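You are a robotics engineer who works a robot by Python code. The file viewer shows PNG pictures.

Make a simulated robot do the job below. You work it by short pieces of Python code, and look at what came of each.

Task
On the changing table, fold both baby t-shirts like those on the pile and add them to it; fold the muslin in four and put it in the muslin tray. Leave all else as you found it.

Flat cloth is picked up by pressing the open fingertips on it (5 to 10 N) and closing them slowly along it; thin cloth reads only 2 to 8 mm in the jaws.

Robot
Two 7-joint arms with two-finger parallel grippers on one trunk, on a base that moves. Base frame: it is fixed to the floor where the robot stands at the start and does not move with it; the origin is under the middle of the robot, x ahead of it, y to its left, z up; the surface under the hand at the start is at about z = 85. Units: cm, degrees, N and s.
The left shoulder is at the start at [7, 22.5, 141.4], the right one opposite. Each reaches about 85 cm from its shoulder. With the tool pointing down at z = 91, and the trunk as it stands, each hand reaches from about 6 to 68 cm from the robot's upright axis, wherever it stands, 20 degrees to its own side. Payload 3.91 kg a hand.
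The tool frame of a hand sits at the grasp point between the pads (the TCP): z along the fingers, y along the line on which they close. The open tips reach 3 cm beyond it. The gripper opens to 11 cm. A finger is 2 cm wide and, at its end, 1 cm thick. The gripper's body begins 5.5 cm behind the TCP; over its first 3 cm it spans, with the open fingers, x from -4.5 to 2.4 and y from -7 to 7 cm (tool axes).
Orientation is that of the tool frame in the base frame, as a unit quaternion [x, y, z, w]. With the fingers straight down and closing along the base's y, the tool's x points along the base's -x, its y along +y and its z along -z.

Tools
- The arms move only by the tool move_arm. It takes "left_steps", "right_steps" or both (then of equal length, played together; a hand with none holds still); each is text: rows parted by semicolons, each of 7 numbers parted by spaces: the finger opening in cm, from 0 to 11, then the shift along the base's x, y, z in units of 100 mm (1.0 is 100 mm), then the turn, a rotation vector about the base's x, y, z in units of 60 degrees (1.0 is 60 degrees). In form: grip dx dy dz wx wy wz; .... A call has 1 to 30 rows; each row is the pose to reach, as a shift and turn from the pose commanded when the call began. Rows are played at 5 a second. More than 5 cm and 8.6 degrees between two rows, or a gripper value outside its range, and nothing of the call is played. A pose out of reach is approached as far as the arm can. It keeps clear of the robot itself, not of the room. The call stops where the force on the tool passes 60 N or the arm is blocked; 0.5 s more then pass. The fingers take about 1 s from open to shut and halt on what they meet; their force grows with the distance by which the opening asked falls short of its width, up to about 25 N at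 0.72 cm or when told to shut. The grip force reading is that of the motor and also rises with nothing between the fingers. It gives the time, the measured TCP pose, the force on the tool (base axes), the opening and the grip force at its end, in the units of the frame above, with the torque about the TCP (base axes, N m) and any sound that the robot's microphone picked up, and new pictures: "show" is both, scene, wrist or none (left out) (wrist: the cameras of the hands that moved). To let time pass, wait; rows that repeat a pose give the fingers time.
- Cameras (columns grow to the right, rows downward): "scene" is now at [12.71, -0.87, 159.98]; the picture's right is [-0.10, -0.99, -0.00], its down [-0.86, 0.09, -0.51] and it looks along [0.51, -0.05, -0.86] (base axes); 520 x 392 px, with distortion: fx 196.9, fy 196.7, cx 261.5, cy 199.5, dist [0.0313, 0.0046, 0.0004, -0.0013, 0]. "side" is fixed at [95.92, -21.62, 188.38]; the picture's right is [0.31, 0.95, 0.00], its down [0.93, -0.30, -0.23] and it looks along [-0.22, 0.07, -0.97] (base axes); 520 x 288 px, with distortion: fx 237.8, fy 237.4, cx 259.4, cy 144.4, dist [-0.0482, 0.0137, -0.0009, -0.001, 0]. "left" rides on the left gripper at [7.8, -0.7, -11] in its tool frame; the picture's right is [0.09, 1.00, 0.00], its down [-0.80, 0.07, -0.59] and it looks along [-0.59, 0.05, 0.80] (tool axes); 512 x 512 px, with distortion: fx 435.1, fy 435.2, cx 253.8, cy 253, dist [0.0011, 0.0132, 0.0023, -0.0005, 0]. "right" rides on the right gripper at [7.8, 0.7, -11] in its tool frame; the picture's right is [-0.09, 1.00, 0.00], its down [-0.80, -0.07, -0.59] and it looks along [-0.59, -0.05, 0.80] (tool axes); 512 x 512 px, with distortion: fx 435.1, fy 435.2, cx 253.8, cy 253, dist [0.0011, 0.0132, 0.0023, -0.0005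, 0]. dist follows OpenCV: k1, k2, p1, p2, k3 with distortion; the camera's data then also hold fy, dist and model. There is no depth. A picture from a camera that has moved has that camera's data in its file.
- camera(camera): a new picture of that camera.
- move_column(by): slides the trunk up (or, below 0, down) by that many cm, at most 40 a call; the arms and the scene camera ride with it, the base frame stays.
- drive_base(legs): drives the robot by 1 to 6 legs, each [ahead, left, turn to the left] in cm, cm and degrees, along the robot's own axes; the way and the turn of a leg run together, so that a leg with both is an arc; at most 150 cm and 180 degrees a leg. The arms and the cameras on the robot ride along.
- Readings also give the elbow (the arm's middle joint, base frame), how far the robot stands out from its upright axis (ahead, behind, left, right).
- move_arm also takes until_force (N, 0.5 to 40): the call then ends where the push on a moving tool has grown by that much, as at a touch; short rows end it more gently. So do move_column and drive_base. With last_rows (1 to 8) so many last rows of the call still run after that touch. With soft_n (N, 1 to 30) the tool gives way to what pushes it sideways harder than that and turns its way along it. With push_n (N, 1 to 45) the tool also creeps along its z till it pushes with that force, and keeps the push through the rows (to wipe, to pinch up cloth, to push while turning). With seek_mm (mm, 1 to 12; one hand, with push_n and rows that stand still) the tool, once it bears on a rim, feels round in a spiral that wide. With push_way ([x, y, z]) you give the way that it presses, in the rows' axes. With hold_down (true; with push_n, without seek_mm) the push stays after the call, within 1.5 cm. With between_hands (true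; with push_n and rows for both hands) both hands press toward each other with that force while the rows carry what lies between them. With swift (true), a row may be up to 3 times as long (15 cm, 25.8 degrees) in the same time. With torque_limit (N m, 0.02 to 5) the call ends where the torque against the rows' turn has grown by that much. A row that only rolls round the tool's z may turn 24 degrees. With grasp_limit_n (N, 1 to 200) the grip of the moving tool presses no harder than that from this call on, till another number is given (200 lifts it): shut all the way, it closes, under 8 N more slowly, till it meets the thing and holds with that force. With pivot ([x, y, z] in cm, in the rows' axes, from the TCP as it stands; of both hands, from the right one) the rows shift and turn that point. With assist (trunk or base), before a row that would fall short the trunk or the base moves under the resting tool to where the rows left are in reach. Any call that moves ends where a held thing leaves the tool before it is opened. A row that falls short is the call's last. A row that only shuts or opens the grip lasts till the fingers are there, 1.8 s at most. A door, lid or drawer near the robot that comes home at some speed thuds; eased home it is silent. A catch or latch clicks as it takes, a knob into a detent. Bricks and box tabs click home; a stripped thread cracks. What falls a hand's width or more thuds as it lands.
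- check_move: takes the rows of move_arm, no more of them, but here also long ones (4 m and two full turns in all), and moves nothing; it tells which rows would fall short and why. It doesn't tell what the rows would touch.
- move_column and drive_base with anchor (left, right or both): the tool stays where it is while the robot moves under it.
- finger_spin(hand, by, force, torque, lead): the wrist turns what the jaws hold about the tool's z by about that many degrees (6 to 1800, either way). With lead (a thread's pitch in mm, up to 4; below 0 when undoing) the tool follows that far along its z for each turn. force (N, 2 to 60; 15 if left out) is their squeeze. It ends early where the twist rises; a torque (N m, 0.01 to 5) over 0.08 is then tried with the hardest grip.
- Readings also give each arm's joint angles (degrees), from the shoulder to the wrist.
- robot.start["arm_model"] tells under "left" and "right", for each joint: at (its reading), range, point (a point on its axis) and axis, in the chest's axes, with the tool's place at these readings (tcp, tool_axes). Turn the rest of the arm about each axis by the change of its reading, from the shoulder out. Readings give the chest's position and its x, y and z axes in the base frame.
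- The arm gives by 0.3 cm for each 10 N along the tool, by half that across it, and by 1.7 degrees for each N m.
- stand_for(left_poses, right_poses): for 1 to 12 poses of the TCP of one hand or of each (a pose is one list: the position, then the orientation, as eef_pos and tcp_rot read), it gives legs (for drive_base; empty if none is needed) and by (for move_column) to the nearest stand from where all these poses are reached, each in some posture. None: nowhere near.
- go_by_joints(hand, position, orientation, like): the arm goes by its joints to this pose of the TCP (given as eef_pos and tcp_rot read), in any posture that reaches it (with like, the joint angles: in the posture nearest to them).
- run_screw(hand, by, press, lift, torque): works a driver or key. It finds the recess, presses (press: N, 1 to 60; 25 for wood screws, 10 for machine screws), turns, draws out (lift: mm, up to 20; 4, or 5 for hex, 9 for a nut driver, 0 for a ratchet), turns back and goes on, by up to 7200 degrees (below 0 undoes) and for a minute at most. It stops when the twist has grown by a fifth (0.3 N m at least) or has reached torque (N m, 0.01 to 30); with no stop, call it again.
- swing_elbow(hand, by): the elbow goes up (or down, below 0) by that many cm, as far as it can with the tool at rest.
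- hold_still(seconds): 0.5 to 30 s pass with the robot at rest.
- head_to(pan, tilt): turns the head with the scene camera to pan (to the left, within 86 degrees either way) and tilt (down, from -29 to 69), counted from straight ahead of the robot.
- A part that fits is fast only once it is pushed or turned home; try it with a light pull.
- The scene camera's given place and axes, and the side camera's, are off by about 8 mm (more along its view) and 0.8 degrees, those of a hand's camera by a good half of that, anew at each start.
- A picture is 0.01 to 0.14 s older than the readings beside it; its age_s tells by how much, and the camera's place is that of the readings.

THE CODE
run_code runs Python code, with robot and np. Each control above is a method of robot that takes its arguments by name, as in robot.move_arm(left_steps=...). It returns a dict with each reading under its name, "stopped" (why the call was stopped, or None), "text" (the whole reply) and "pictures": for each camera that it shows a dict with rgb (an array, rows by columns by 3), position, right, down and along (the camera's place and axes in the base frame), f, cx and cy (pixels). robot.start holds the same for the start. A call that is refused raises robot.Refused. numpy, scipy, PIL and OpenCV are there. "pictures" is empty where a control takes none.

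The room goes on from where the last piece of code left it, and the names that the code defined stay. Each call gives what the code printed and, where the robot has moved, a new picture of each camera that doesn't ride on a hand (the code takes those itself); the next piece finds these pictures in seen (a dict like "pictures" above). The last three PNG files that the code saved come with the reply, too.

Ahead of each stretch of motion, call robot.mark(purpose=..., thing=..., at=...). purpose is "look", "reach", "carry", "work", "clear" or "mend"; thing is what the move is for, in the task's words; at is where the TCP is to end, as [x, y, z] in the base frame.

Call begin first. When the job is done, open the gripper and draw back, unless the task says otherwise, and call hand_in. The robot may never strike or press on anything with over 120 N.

Request:
begin()

```text
The code runs in /workdir/runs/start0.
time_s: 0.0
left_eef_pos: [33.63, 16.54, 98.09]
left_tcp_rot: [0.0, 1.0, 0.0, -0.001]
left_force: [0.0, 0.0, 0.0]
left_moment: [0.0, 0.0, 0.0]
left_grip_width: 10.99
left_finger_force: 0.0
left_joint angles: [-20.7, -2.9, -4.0, 120.8, -22.3, -101.0, 24.7]
left_elbow: [-1.7, 20.8, 112.7]
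right_eef_pos: [39.96, -19.4, 110.72]
right_tcp_rot: [0.0, 1.0, 0.001, 0.0]
right_force: [0.0, 0.0, 0.0]
right_moment: [0.0, 0.0, 0.0]
right_grip_width: 10.99
right_finger_force: 0.0
right_joint angles: [100.2, 50.0, -110.4, 119.3, -75.7, -0.5, 158.1]
right_elbow: [27.5, -44.3, 144.4]
trunk travel left (down, up): [-90.9, 3.1]
robot x, y, heading: [-0.09, -0.14, 0.0]
stands out: [45.0, 26.0, 28.0, 52.0]
chest position: [0.4, -0.1, 141.36]
chest axes: [[1.0, 0.0, -0.0028], [0.0, 1.0, 0.0007], [0.0028, -0.0007, 1.0]]
head pan, tilt: [-6.0, 59.1]
at 0 s; pictures: scene, side
```

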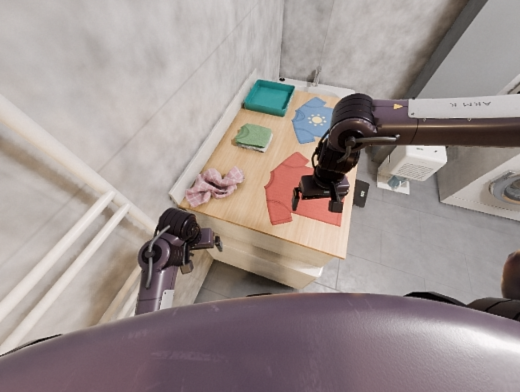

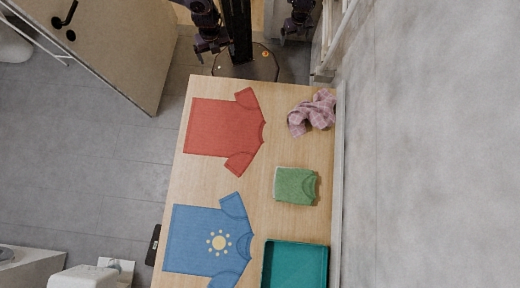

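```python
from PIL import Image
import cv2, os
print(robot.start.keys())
for k,v in robot.start['pictures'].items():
    print(k,{a:b for a,b in v.items() if a!='rgb'})
print(robot.start['arm_model'])
def sv(rgb,name,s=3,crop=None):
    im=Image.fromarray(rgb)
    if crop: im=im.crop(crop)
    im=im.resize((int(im.width*s),int(im.height*s)),Image.LANCZOS); im.save(name)
P0=robot.start['pictures']
sv(P0['side']['rgb'],'a.png',4.5,(130,50,370,288))
sv(P0['scene']['rgb'],'b.png',4.5,(150,60,390,300))
```

```text
dict_keys(['stopped', 'text', 'time_s', 'left_eef_pos', 'left_tcp_rot', 'left_force', 'left_moment', 'left_grip_width', 'left_finger_force', 'left_joint angles', 'left_elbow', 'right_eef_pos', 'right_tcp_rot', 'right_force', 'right_moment', 'right_grip_width', 'right_finger_force', 'right_joint angles', 'right_elbow', 'trunk travel left (down, up)', 'robot x, y, heading', 'stands out', 'chest position', 'chest axes', 'head pan, tilt', 'pictures', 'arm_model'])
scene {'position': array([ 12.71,  -0.87, 159.98]), 'right': array([-1.038e-01, -9.946e-01, -4.000e-04]), 'down': array([-0.8553,  0.0895, -0.5104]), 'along': array([ 0.5076, -0.0526, -0.86  ]), 'f': 196.9, 'cx': 261.5, 'cy': 199.5, 'fy': 196.7, 'dist': array([ 0.0313,  0.0046,  0.0004, -0.0013,  0.    ]), 'model': 'radial', 'age_s': 0.041}
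right {'position': array([ 32.14, -18.77, 121.72]), 'right': array([8.97e-02, 9.96e-01, 4.00e-04]), 'down': array([ 0.8015, -0.0724,  0.5935]), 'along': array([ 0.5912, -0.0529, -0.8048]), 'f': 435.1, 'cx': 253.8, 'cy': 253.0, 'fy': 435.2, 'dist': array([ 0.0011,  0.0132,  0.0023, -0.0005,  0.    ]), 'model': 'radial', 'age_s': 0.045}
left {'position': array([ 25.89,  15.86, 109.05]), 'right': array([-8.610e-02,  9.963e-01, -2.000e-04]), 'down': array([0.803 , 0.0696, 0.5919]), 'along': array([ 0.5897,  0.0509, -0.806 ]), 'f': 435.1, 'cx': 253.8, 'cy': 253.0, 'fy': 435.2, 'dist': array([ 0.0011,  0.0132,  0.0023, -0.0005,  0.    ]), 'model': 'radial', 'age_s': 0.03}
side {'position': array([ 95.92, -21.62, 188.38]), 'right': array([0.3102, 0.9507, 0.    ]), 'down': array([ 0.9255, -0.302 , -0.2285]), 'along': array([-0.2172,  0.0709, -0.9736]), 'f': 237.8, 'cx': 259.4, 'cy': 144.4, 'fy': 237.4, 'dist': array([-0.0482,  0.0137, -0.0009, -0.001 ,  0.    ]), 'model': 'radial', 'age_s': 0.09}
{'left': {'at': [-20.7, -2.94, -4.04, 120.76, -22.32, -101.03, 24.67], 'range': [[-66.0, 170.0], [-23.0, 147.0], [-147.0, 147.0], [2.0, 144.0], [-84.0, 84.0], [-115.0, 115.0], [-172.0, 172.0]], 'point': [[6.6, 15.6, 0.03], [6.6, 22.6, 0.02], [3.45, 22.13, -8.39], [-2.04, 20.9, -28.73], [26.33, 19.77, -25.55], [33.02, 16.69, -24.09], [33.04, 16.69, -29.59]], 'axis': [[0.0, -1.0, 0.0007], [0.9364, -0.0003, -0.3509], [0.3504, 0.0519, 0.9352], [-0.0481, -0.9961, 0.0733], [-0.1772, 0.0808, 0.9809], [-0.4178, -0.9085, -0.0007], [-0.0034, 0.0008, 1.0]], 'slides': [False, False, False, False, False, False, False], 'tcp': [33.08, 16.68, -43.09], 'tool_axes': [[-1.0, 0.0005, -0.0034], [0.0005, 1.0, -0.0008], [0.0034, -0.0008, -1.0]]}, 'right': {'at': [100.19, 50.0, -110.45, 119.3, -75.73, -0.52,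 158.09], 'range': [[-66.0, 170.0], [-23.0, 147.0], [-147.0, 147.0], [2.0, 144.0], [-84.0, 84.0], [-115.0, 115.0], [-172.0, 172.0]], 'point': [[6.6, -15.4, 0.05], [6.6, -22.4, 0.05], [12.3, -29.29, 1.1], [27.11, -44.17, 3.1], [39.26, -19.27, -3.87], [39.24, -19.25, -11.37], [39.27, -19.25, -16.87]], 'axis': [[0.0, -1.0, 0.0007], [0.1797, -0.0007, -0.9837], [0.6323, -0.766, 0.116], [0.0949, 0.2252, 0.9697], [0.9277, -0.3734, -0.0041], [0.3734, 0.9277, 0.0022], [0.0055, 0.0002, -1.0]], 'slides': [False, False, False, False, False, False, False], 'tcp': [39.34, -19.24, -30.37], 'tool_axes': [[-1.0, 0.0003, -0.0055], [0.0003, 1.0, 0.0002], [0.0055, 0.0002, -1.0]]}}
at 0 s; pictures: a.png, b.png
```

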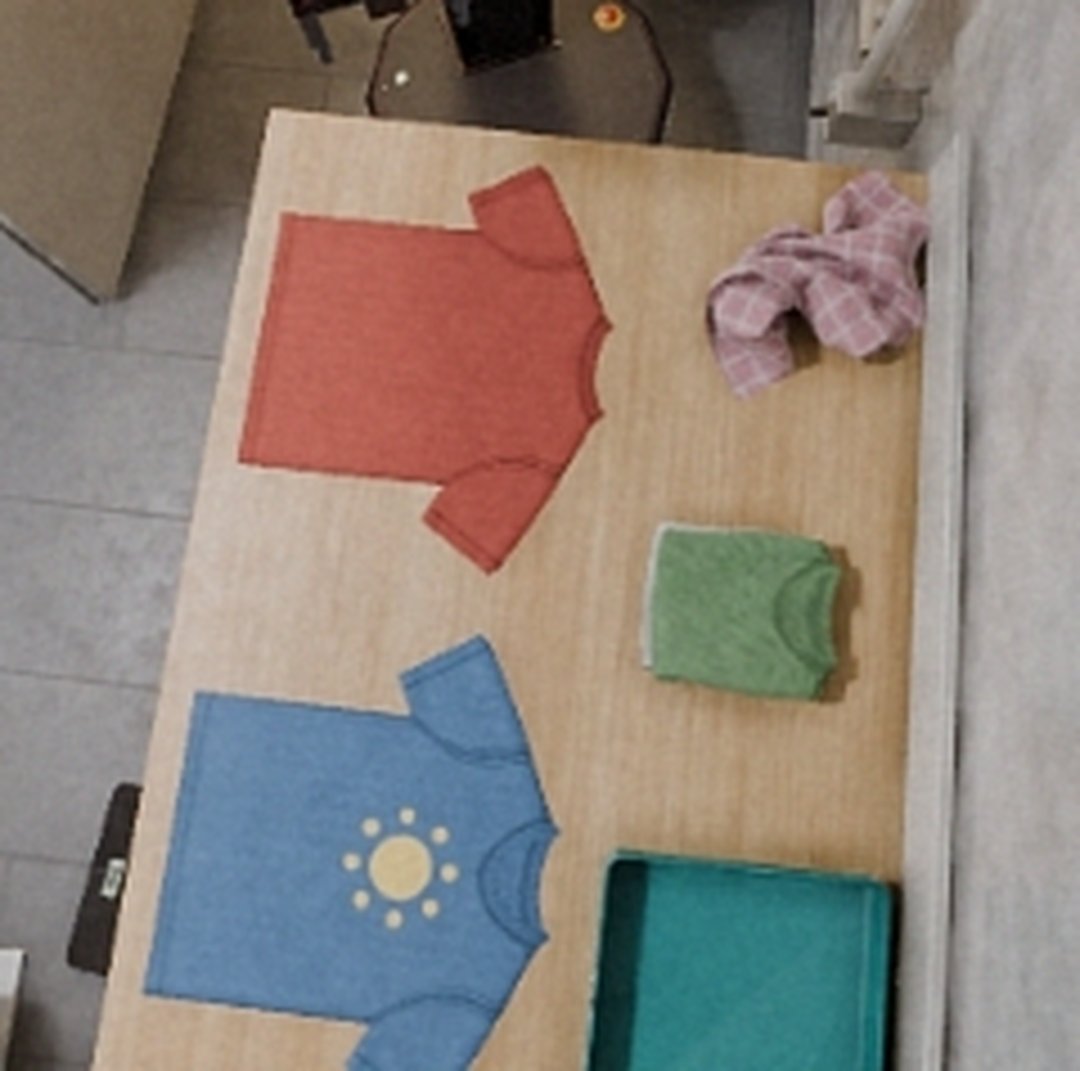

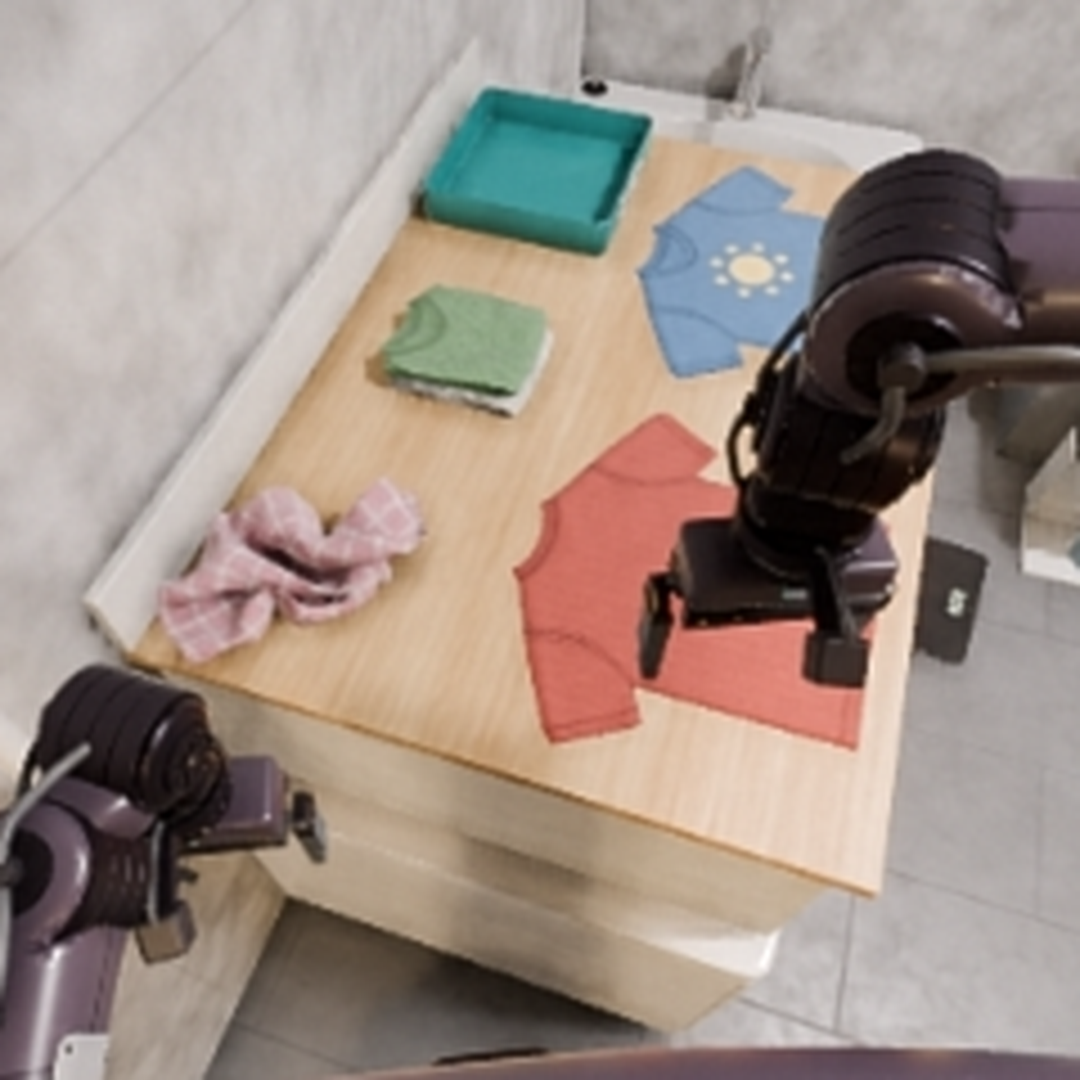

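```python
def proj(c,P):
    P=np.asarray(P,float); d=P-c['position']
    z=d@c['along']; x=(d@c['right'])/z; y=(d@c['down'])/z
    k1,k2,p1,p2,k3=c['dist']; r2=x*x+y*y
    f=1+k1*r2+k2*r2**2+k3*r2**3
    xd=x*f+2*p1*x*y+p2*(r2+2*x*x); yd=y*f+p1*(r2+2*y*y)+2*p2*x*y
    u=c['f']*xd+c['cx']; v=c['fy']*yd+c['cy']
    bad=(z<=0)|(r2>6)
    return np.stack([np.where(bad,-99,u),np.where(bad,-99,v)],-1)
def ray(c,u,v):
    K=np.array([[c['f'],0,c['cx']],[0,c['fy'],c['cy']],[0,0,1.]])
    p=cv2.undistortPoints(np.array([[[u,v]]],float),K,np.array(c['dist'],float))[0,0]
    d=c['right']*p[0]+c['down']*p[1]+c['along']; return d/np.linalg.norm(d)
def hit(c,u,v,z=85):
    d=ray(c,u,v); return c['position']+d*(z-c['position'][2])/d[2]
def tri(obs):
    A=np.zeros((3,3));b=np.zeros(3)
    for c,u,v in obs:
        d=ray(c,u,v);M=np.eye(3)-np.outer(d,d);A+=M;b+=M@c['position']
    p=np.linalg.solve(A,b)
    return p,[float(np.linalg.norm(np.cross(p-c['position'],ray(c,u,v)))) for c,u,v in obs]
def ortho_base(c,xr,yr,z=85,s=6):
    xs=np.arange(xr[1],xr[0],-1/s); ys=np.arange(yr[1],yr[0],-1/s)
    X,Y=np.meshgrid(xs,ys,indexing='ij')
    uv=proj(c,np.stack([X,Y,np.full_like(X,z)],-1)).astype(np.float32)
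    im=cv2.remap(c['rgb'],uv[...,0],uv[...,1],cv2.INTER_CUBIC)
    for x in range(int(np.ceil(xr[0]/10))*10,int(xr[1]),10):
        r=int((xr[1]-x)*s); cv2.line(im,(0,r),(im.shape[1],r),(255,255,0),1); cv2.putText(im,str(x),(0,r-2),0,0.4,(0,0,255),1)
    for y in range(int(np.ceil(yr[0]/10))*10,int(yr[1]),10):
        r=int((yr[1]-y)*s); cv2.line(im,(r,0),(r,im.shape[0]),(255,255,0),1); cv2.putText(im,str(y),(r+1,10),0,0.4,(0,0,255),1)
    return im
a=ortho_base(P0['side'],(10,160),(-80,40)); b=ortho_base(P0['scene'],(10,160),(-80,40))
Image.fromarray(np.hstack([a,b])).save('a.png')
Image.fromarray(np.hstack([P0['left']['rgb'],P0['right']['rgb']])).resize((1536,768)).save('b.png')
sv(P0['side']['rgb'],'c.png',3)
def sd(x,y): return (130+x/4.5-0.5+0.11,50+y/4.5-0.5+0.11)
def sc(x,y): return (150+x/4.5-0.5+0.11,60+y/4.5-0.5+0.11)
for s_,c_ in [((272,110),(878,893)),((283,213),(858,748)),((543,166),(552,743)),((493,574),(664,413)),((483,634),(678,378)),((610,326),(514,572))]:
    print(tri([(P0['side'],*sd(*s_)),(P0['scene'],*sc(*c_))]))
```

```text
(array([ 28.56728105, -34.85219011,  83.62105468]), [0.454675046094539, 0.45467504609452036])
(array([ 41.23110684, -36.64652563,  84.68162828]), [0.3139211086486451, 0.3139211086486481])
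(array([44.55128991, -9.01903949, 84.66120781]), [0.3819629938249839, 0.38196299382498616])
(array([ 84.0109864 , -26.91422032,  84.7954888 ]), [0.04786176701229731, 0.04786176701228216])
(array([ 89.18000658, -29.52636916,  84.98369962]), [0.0003709916165088732, 0.0003709916165024349])
(array([63.71185618, -7.77358779, 84.7383334 ]), [0.5310330494570905, 0.531033049457089])
at 0 s; pictures: a.png, b.png, c.png
```

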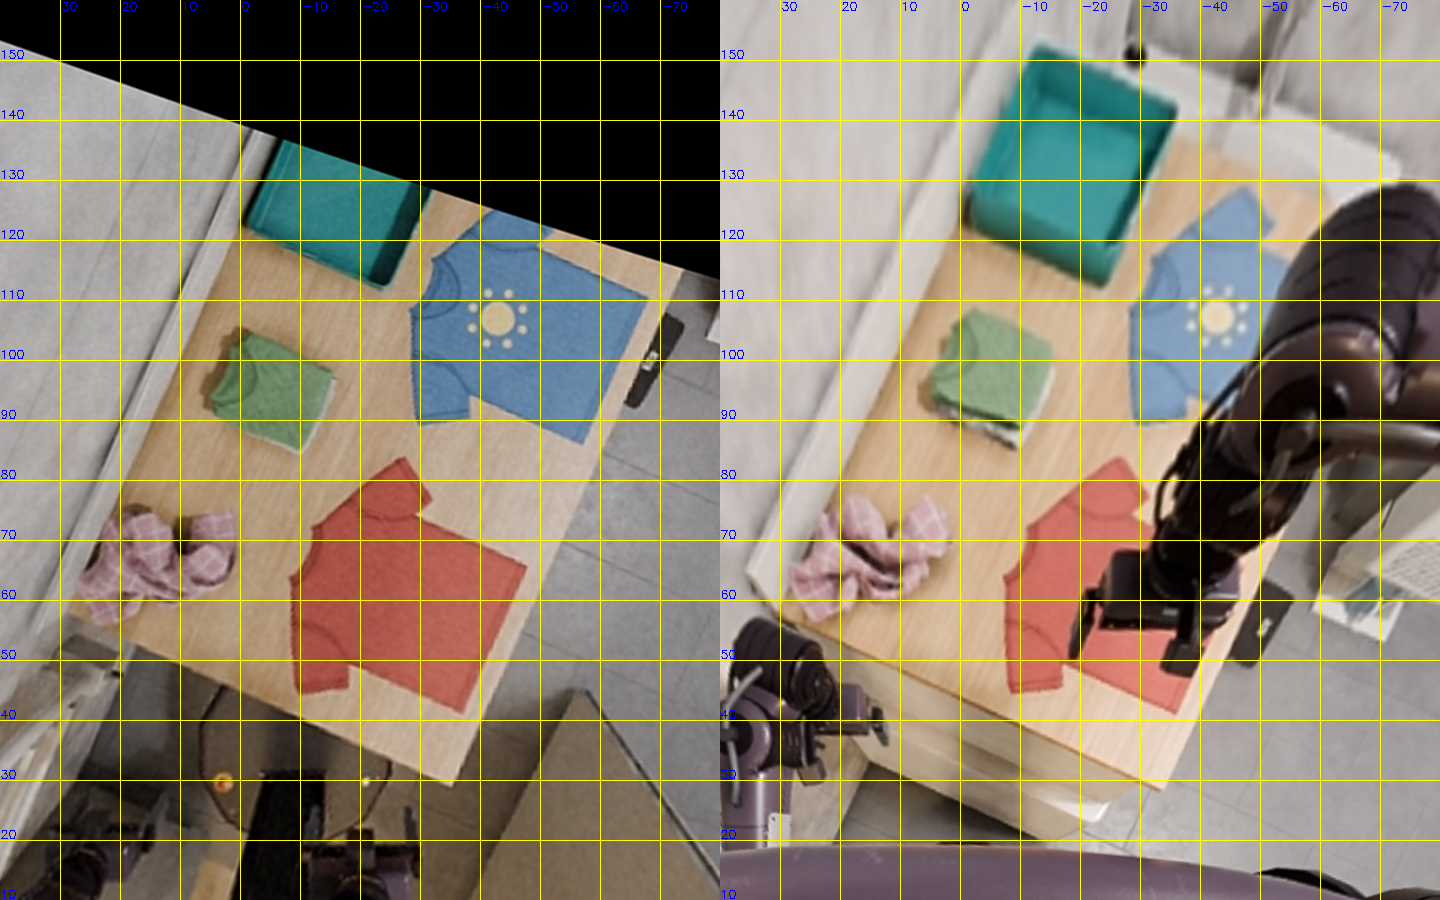

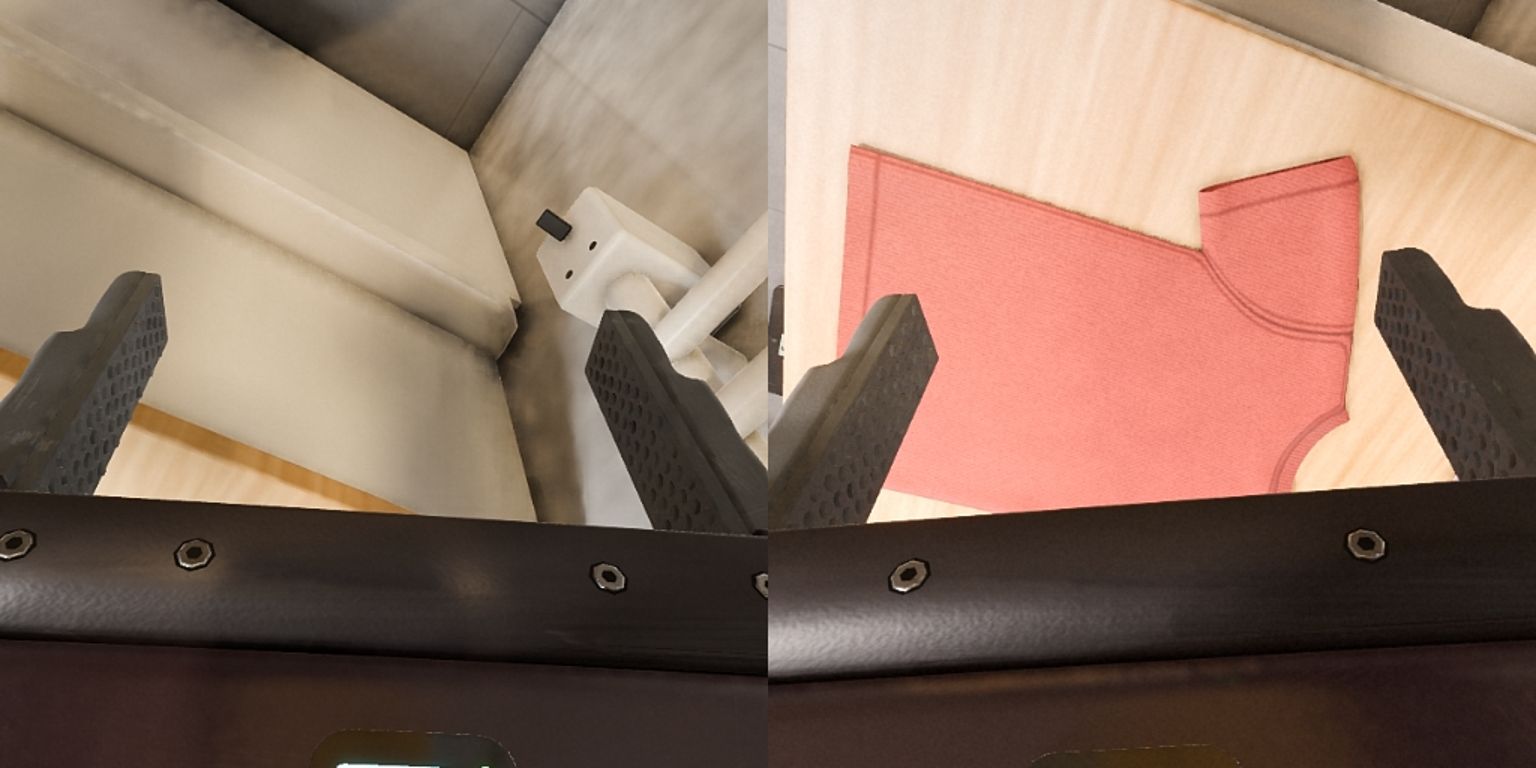

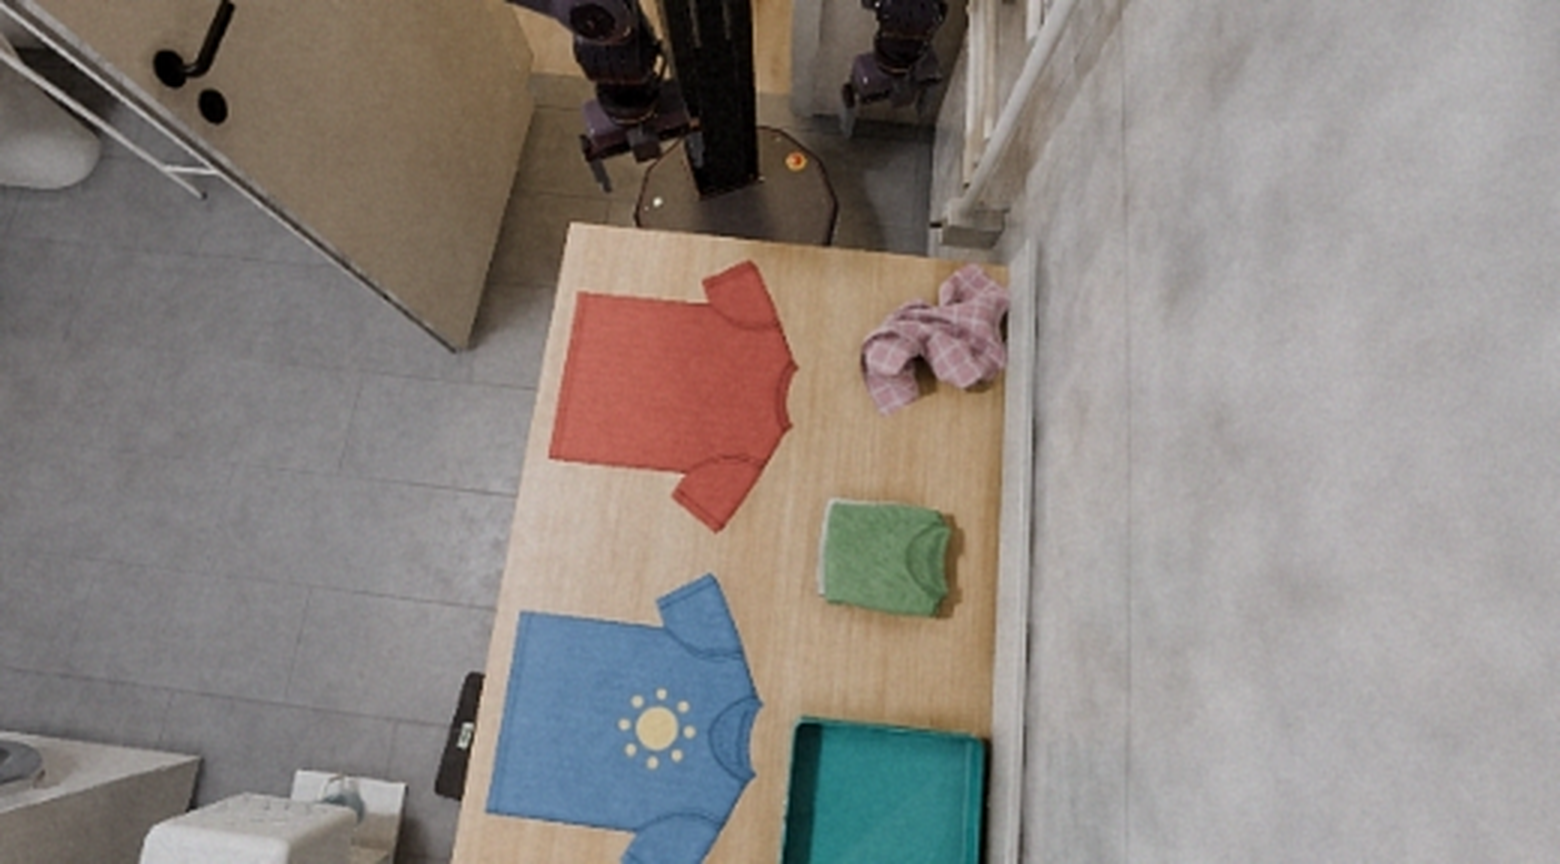

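```python
a=ortho_base(P0['side'],(-80,220),(-220,60),z=0,s=3); b=ortho_base(P0['scene'],(-80,220),(-220,60),z=0,s=3)
Image.fromarray(np.hstack([a,b])).save('a.png')
sv(P0['scene']['rgb'],'b.png',3)
S=P0['side']
for n,(u,v) in dict(doorfree=(468,348),doorfree2=(453,351),doorhinge=(533,100),baseL=(636,215),baseR=(837,215),wm=(200,757),scale1=(468,672),scale2=(436,792)).items():
    print(n,hit(S,u/3-.33,v/3-.33,0).round(1),hit(S,u/3-.33,v/3-.33,20).round(1))
print([m for m in dir(robot) if not m.startswith('_')])
```

```text
doorfree [  3.  -83.4   0. ] [ 12.9 -76.9  20. ]
doorfree2 [  2.6 -87.7   0. ] [ 12.5 -80.7  20. ]
doorhinge [-70.8 -47.3   0. ] [-53.1 -44.6  20. ]
baseL [-22.2 -27.3   0. ] [ -9.6 -26.7  20. ]
baseR [-3.8 28.8  0. ] [ 6.8 23.5 20. ]
wm [  88.4 -172.8    0. ] [  89.2 -156.7   20. ]
scale1 [  88.6 -102.5    0. ] [ 89.4 -93.9  20. ]
scale2 [ 114.2 -116.7    0. ] [ 112.3 -106.6   20. ]
['Refused', 'start']
at 0 s; pictures: a.png, b.png
```

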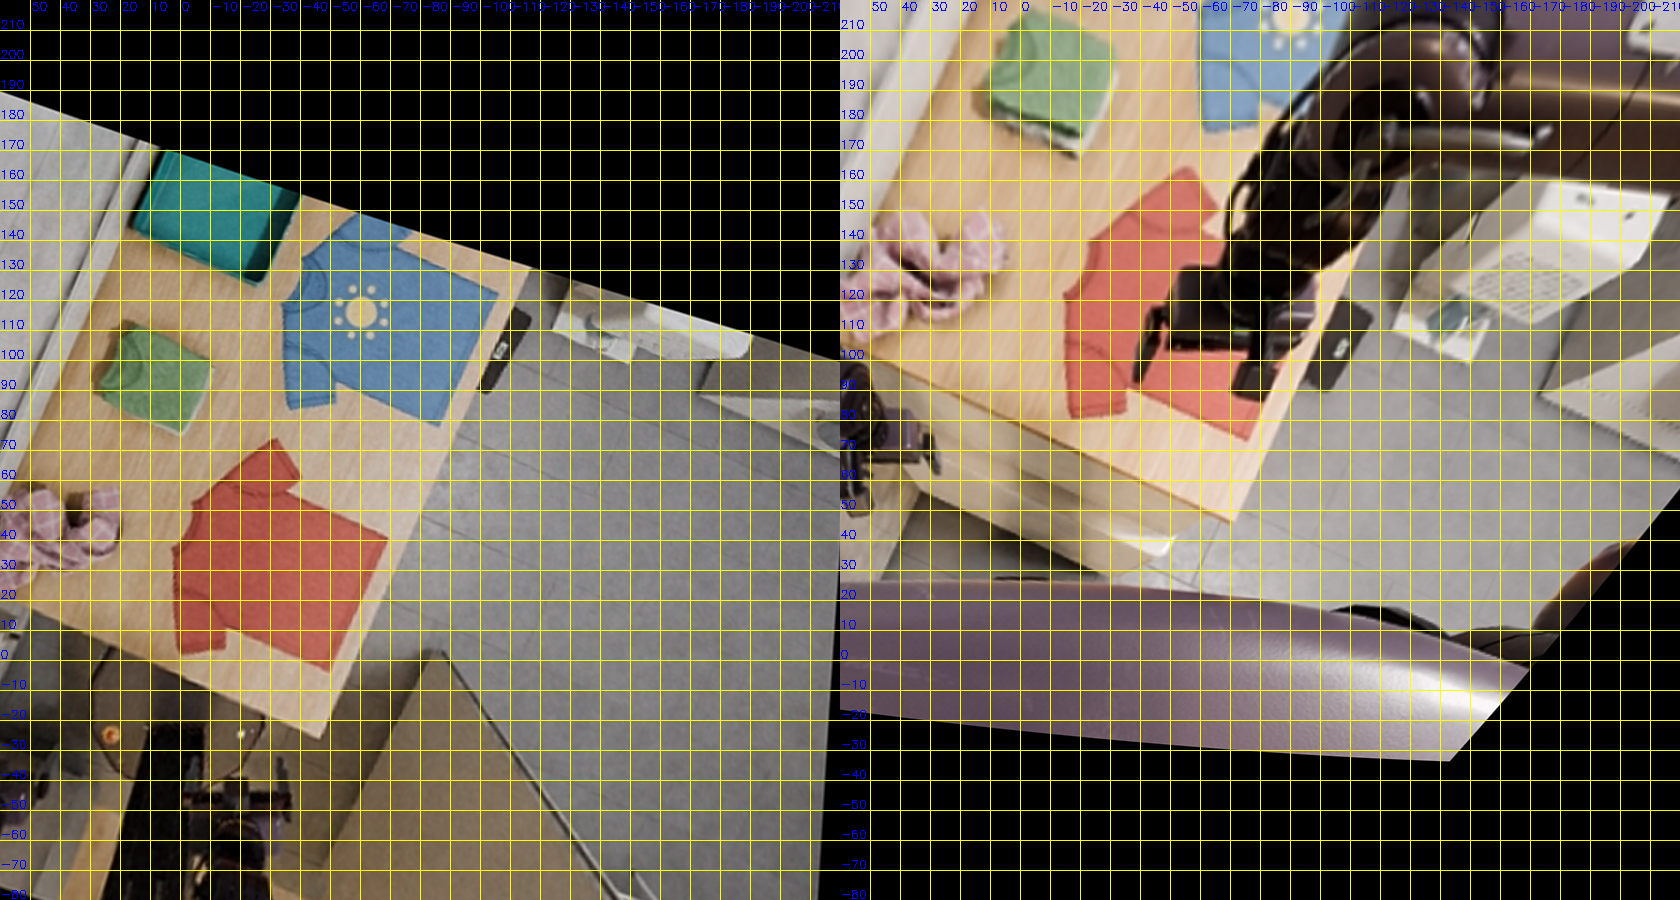

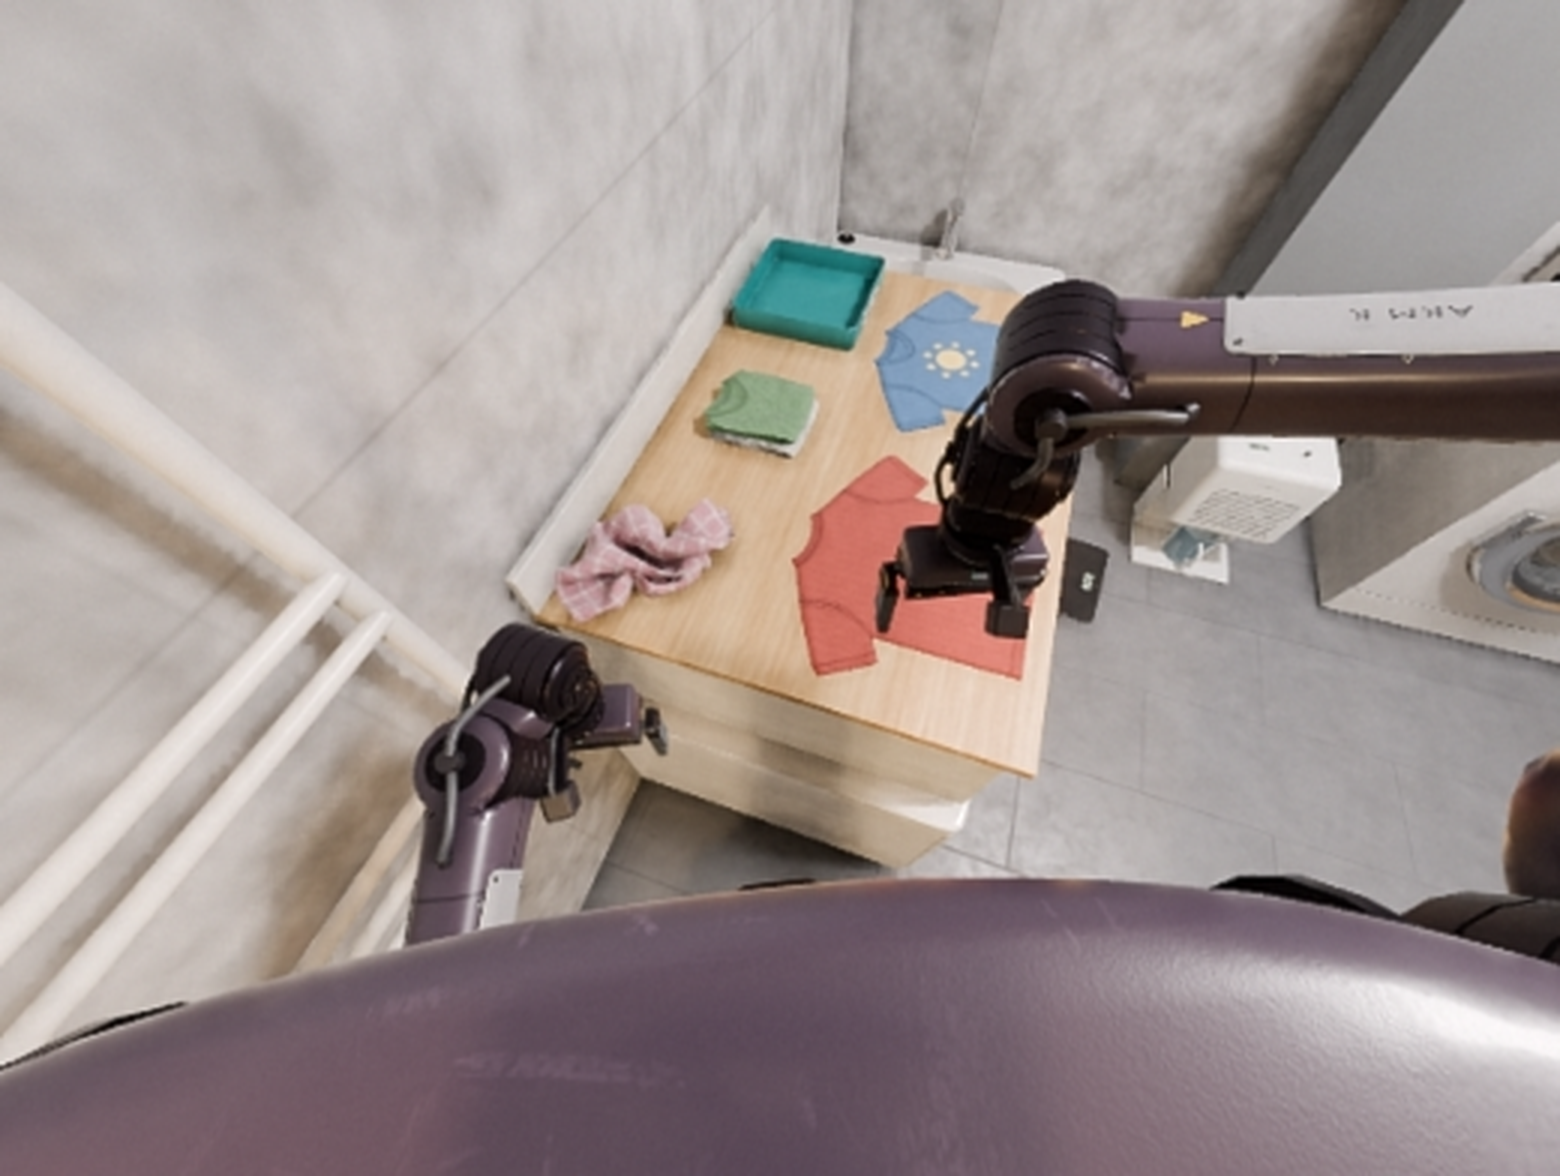

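```python
def cam(name,n=1):
    ims=[]
    for i in range(n):
        r=robot.camera(camera=name); p=r['pictures'][name]; ims.append(p['rgb'].astype(float))
    p=dict(p); p['rgb']=np.mean(ims,0).round().astype(np.uint8); return p
S0=cam('side',6); C0=cam('scene',4)
robot.mark(purpose='look',thing='way to the changing table',at=[39.96,-19.4,110.72])
r=robot.head_to(pan=-80,tilt=62)
print(r['text'])
C1=cam('scene',4)
sv(C1['rgb'],'a.png',3)
sv(S0['rgb'],'b.png',8,(130,0,320,140))
```

```text
time_s: 1.9
left_eef_pos: [33.65, 16.51, 98.11]
left_tcp_rot: [0.0, 1.0, 0.001, -0.002]
left_force: [-0.9, -0.4, -1.3]
left_moment: [0.04, -0.08, 0.0]
left_grip_width: 10.99
left_finger_force: 0.1
left_joint angles: [-20.6, -2.9, -4.1, 120.7, -22.3, -101.1, 24.7]
left_elbow: [-1.7, 20.8, 112.6]
right_eef_pos: [40.0, -19.38, 110.74]
right_tcp_rot: [0.0, 1.0, 0.001, -0.001]
right_force: [0.5, -0.7, -0.3]
right_moment: [0.1, 0.05, -0.02]
right_grip_width: 10.99
right_finger_force: 0.1
right_joint angles: [100.2, 49.9, -110.4, 119.2, -75.7, -0.4, 158.1]
right_elbow: [27.5, -44.3, 144.4]
trunk travel left (down, up): [-90.9, 3.1]
robot x, y, heading: [-0.09, -0.14, 0.0]
stands out: [45.0, 26.0, 28.0, 52.0]
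chest position: [0.39, -0.11, 141.36]
chest axes: [[1.0, 0.0, -0.0028], [0.0, 1.0, 0.0008], [0.0028, -0.0008, 1.0]]
head pan, tilt: [-80.1, 62.0]
at 2 s; pictures: scene, side, a.png, b.png
```

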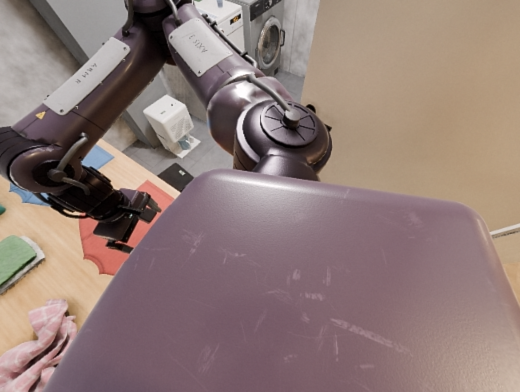

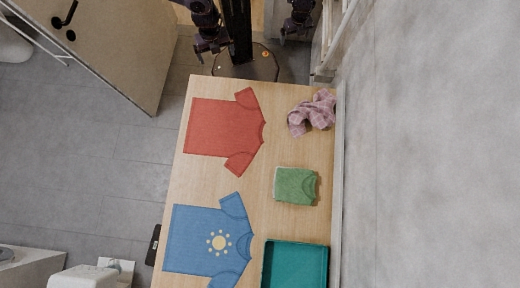

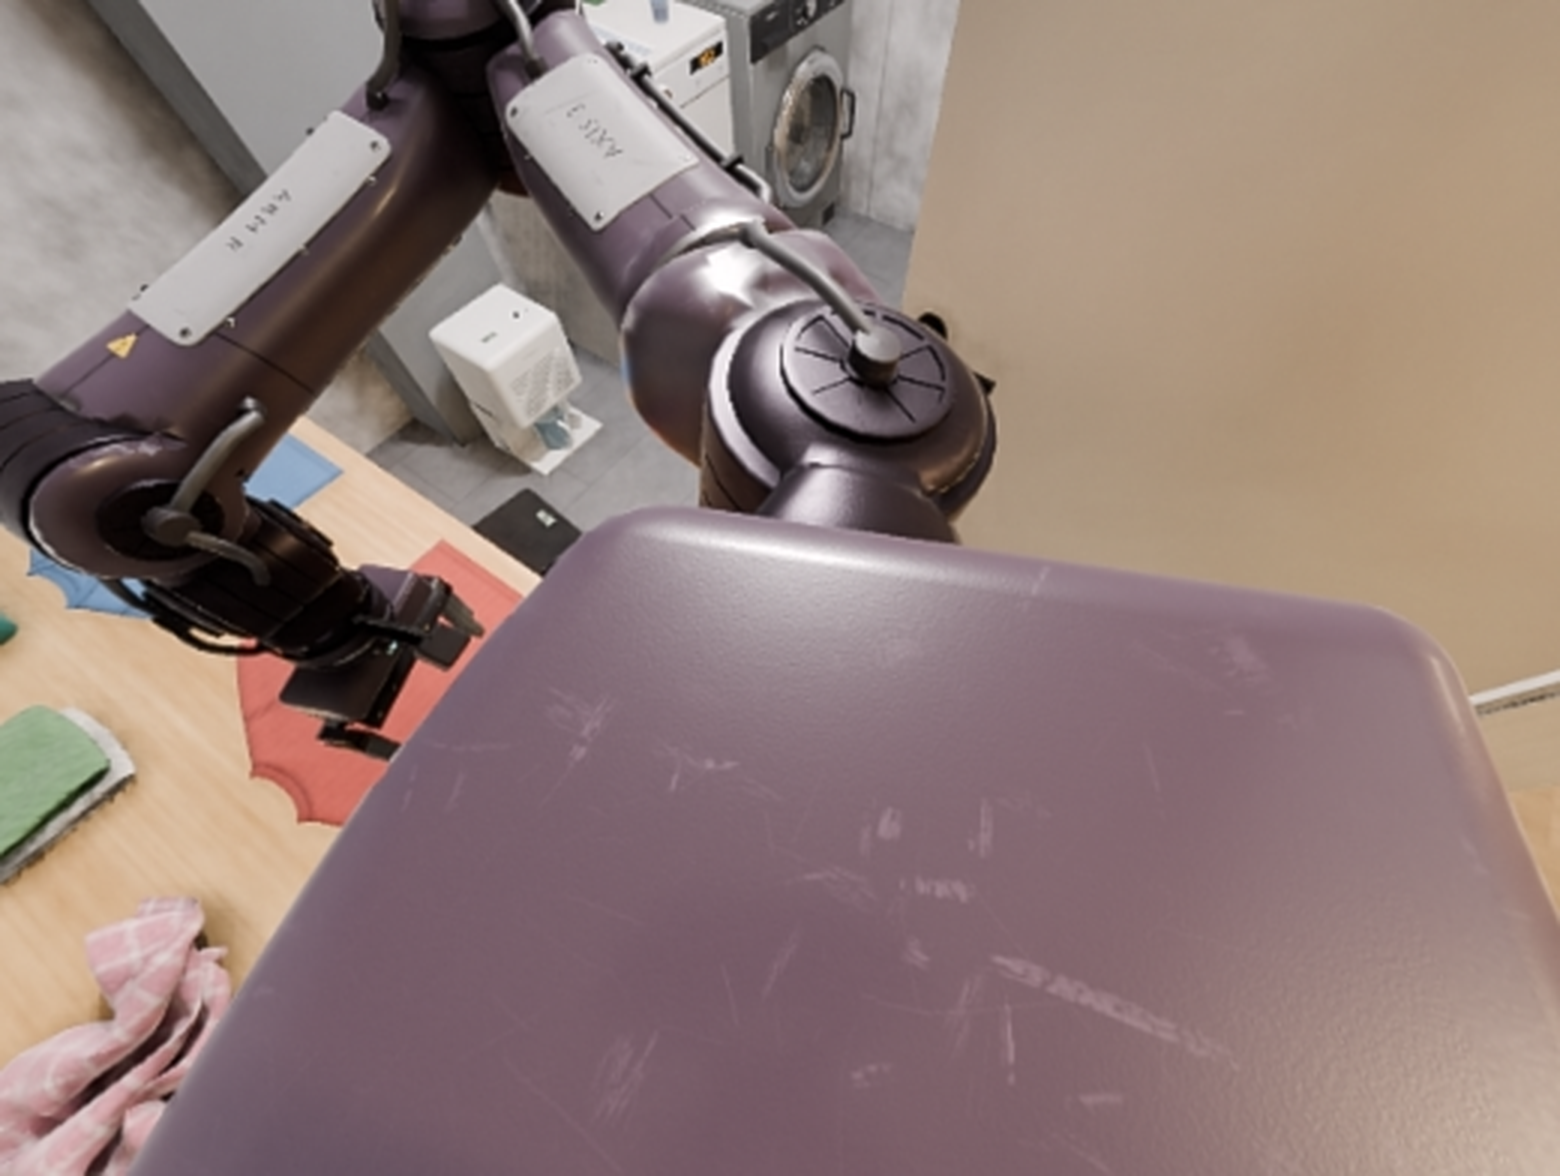

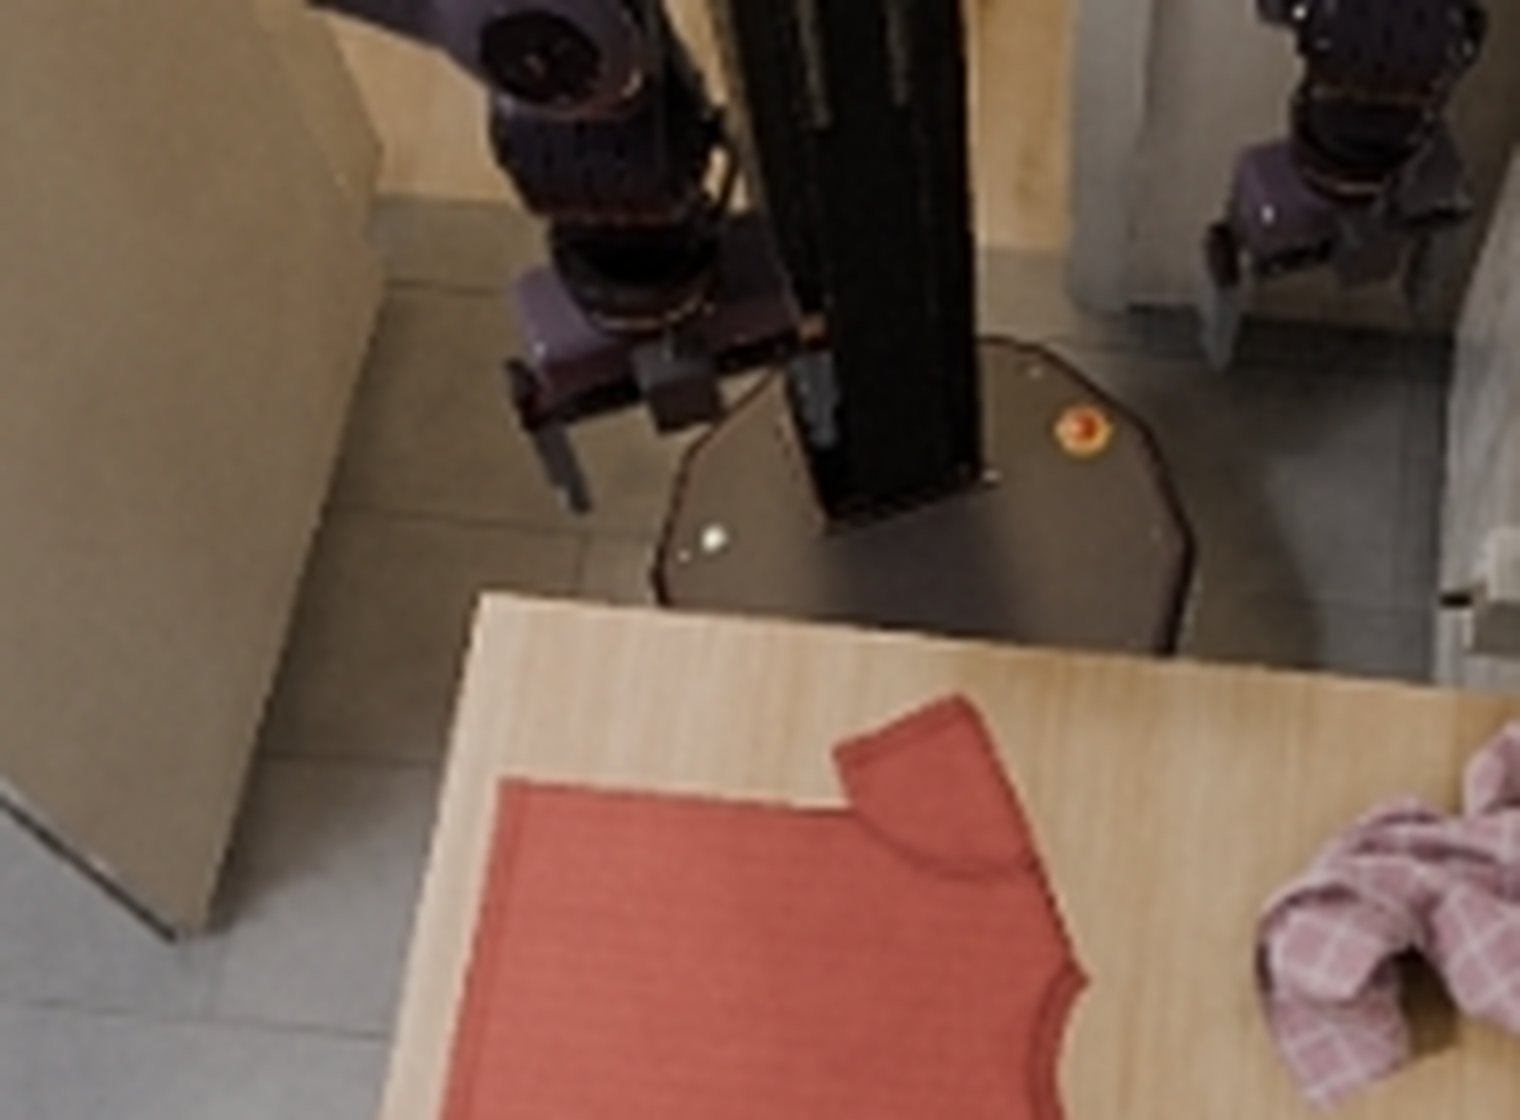

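```python
sv(C0['rgb'],'a.png',9,(260,190,400,310))
sv(S0['rgb'],'b.png',8,(0,0,190,130))
def vline(obs):
    # obs: list of (cam,u,v) on one vertical edge
    A=[];b=[]
    for c,u,v in obs:
        d=ray(c,u,v); n=np.array([-d[1],d[0]]); n/=np.linalg.norm(n); A.append(n); b.append(n@c['position'][:2])
    A=np.array(A);b=np.array(b);p=np.linalg.lstsq(A,b,rcond=None)[0]; return p,A@p-b
t=lambda u,v,s=3:((u+.5)/s-.5,(v+.5)/s-.5)
print(C1['position'])
print(vline([(C1,*t(958,2)),(C1,*t(903,303)),(S0,130+205/8-.44,930/8-.44)]))
print(hit(S0,130+205/8-.44,930/8-.44,1),hit(S0,130+385/8-.44,285/8-.44,1))
for z in (15,20,25,30):
    print(z,[hit(S0,130+u/8-.44,v/8-.44,z)[:2].round(1) for u,v in [(652,572),(686,455),(1040,346),(1143,427),(1194,548)]],[round(np.linalg.norm(hit(S0,130+u/8-.44,v/8-.44,z)[:2]),1) for u,v in [(652,572),(686,455),(1040,346),(1143,427),(1194,548)]])
print(hit(C0,*t(900,868),0), hit(C0,*t(640,775),0))
```

```text
[  6.64  -6.94 159.64]
(array([  3.57265819, -83.47613372]), array([-0.21878674,  0.21970234, -0.00155356]))
[  3.51526801 -83.51644588   1.        ] [-67.5064128  -47.36310027   1.        ]
15 [array([-13.2, -27.3]), array([-25.1, -20.4]), array([-26.1,  18.4]), array([-13.6,  25.5]), array([ 1.4, 25.9])] [np.float64(30.3), np.float64(32.4), np.float64(31.9), np.float64(28.9), np.float64(25.9)]
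20 [array([-10. , -27.1]), array([-21.6, -20.4]), array([-22.6,  17.2]), array([-10.4,  24.1]), array([ 4.1, 24.5])] [np.float64(28.9), np.float64(29.8), np.float64(28.4), np.float64(26.3), np.float64(24.9)]
25 [array([ -6.9, -27. ]), array([-18.1, -20.5]), array([-19.1,  16.1]), array([-7.2, 22.8]), array([ 6.8, 23.1])] [np.float64(27.8), np.float64(27.4), np.float64(24.9), np.float64(23.9), np.float64(24.1)]
30 [array([ -3.7, -26.8]), array([-14.7, -20.5]), array([-15.5,  14.9]), array([-4.1, 21.4]), array([ 9.6, 21.8])] [np.float64(27.1), np.float64(25.2), np.float64(21.6), np.float64(21.8), np.float64(23.8)]
[ 2.75968855e+01 -3.07723933e+01  2.84217094e-14] [57.03992528 33.52176029  0.        ]
at 2 s; pictures: a.png, b.png
```

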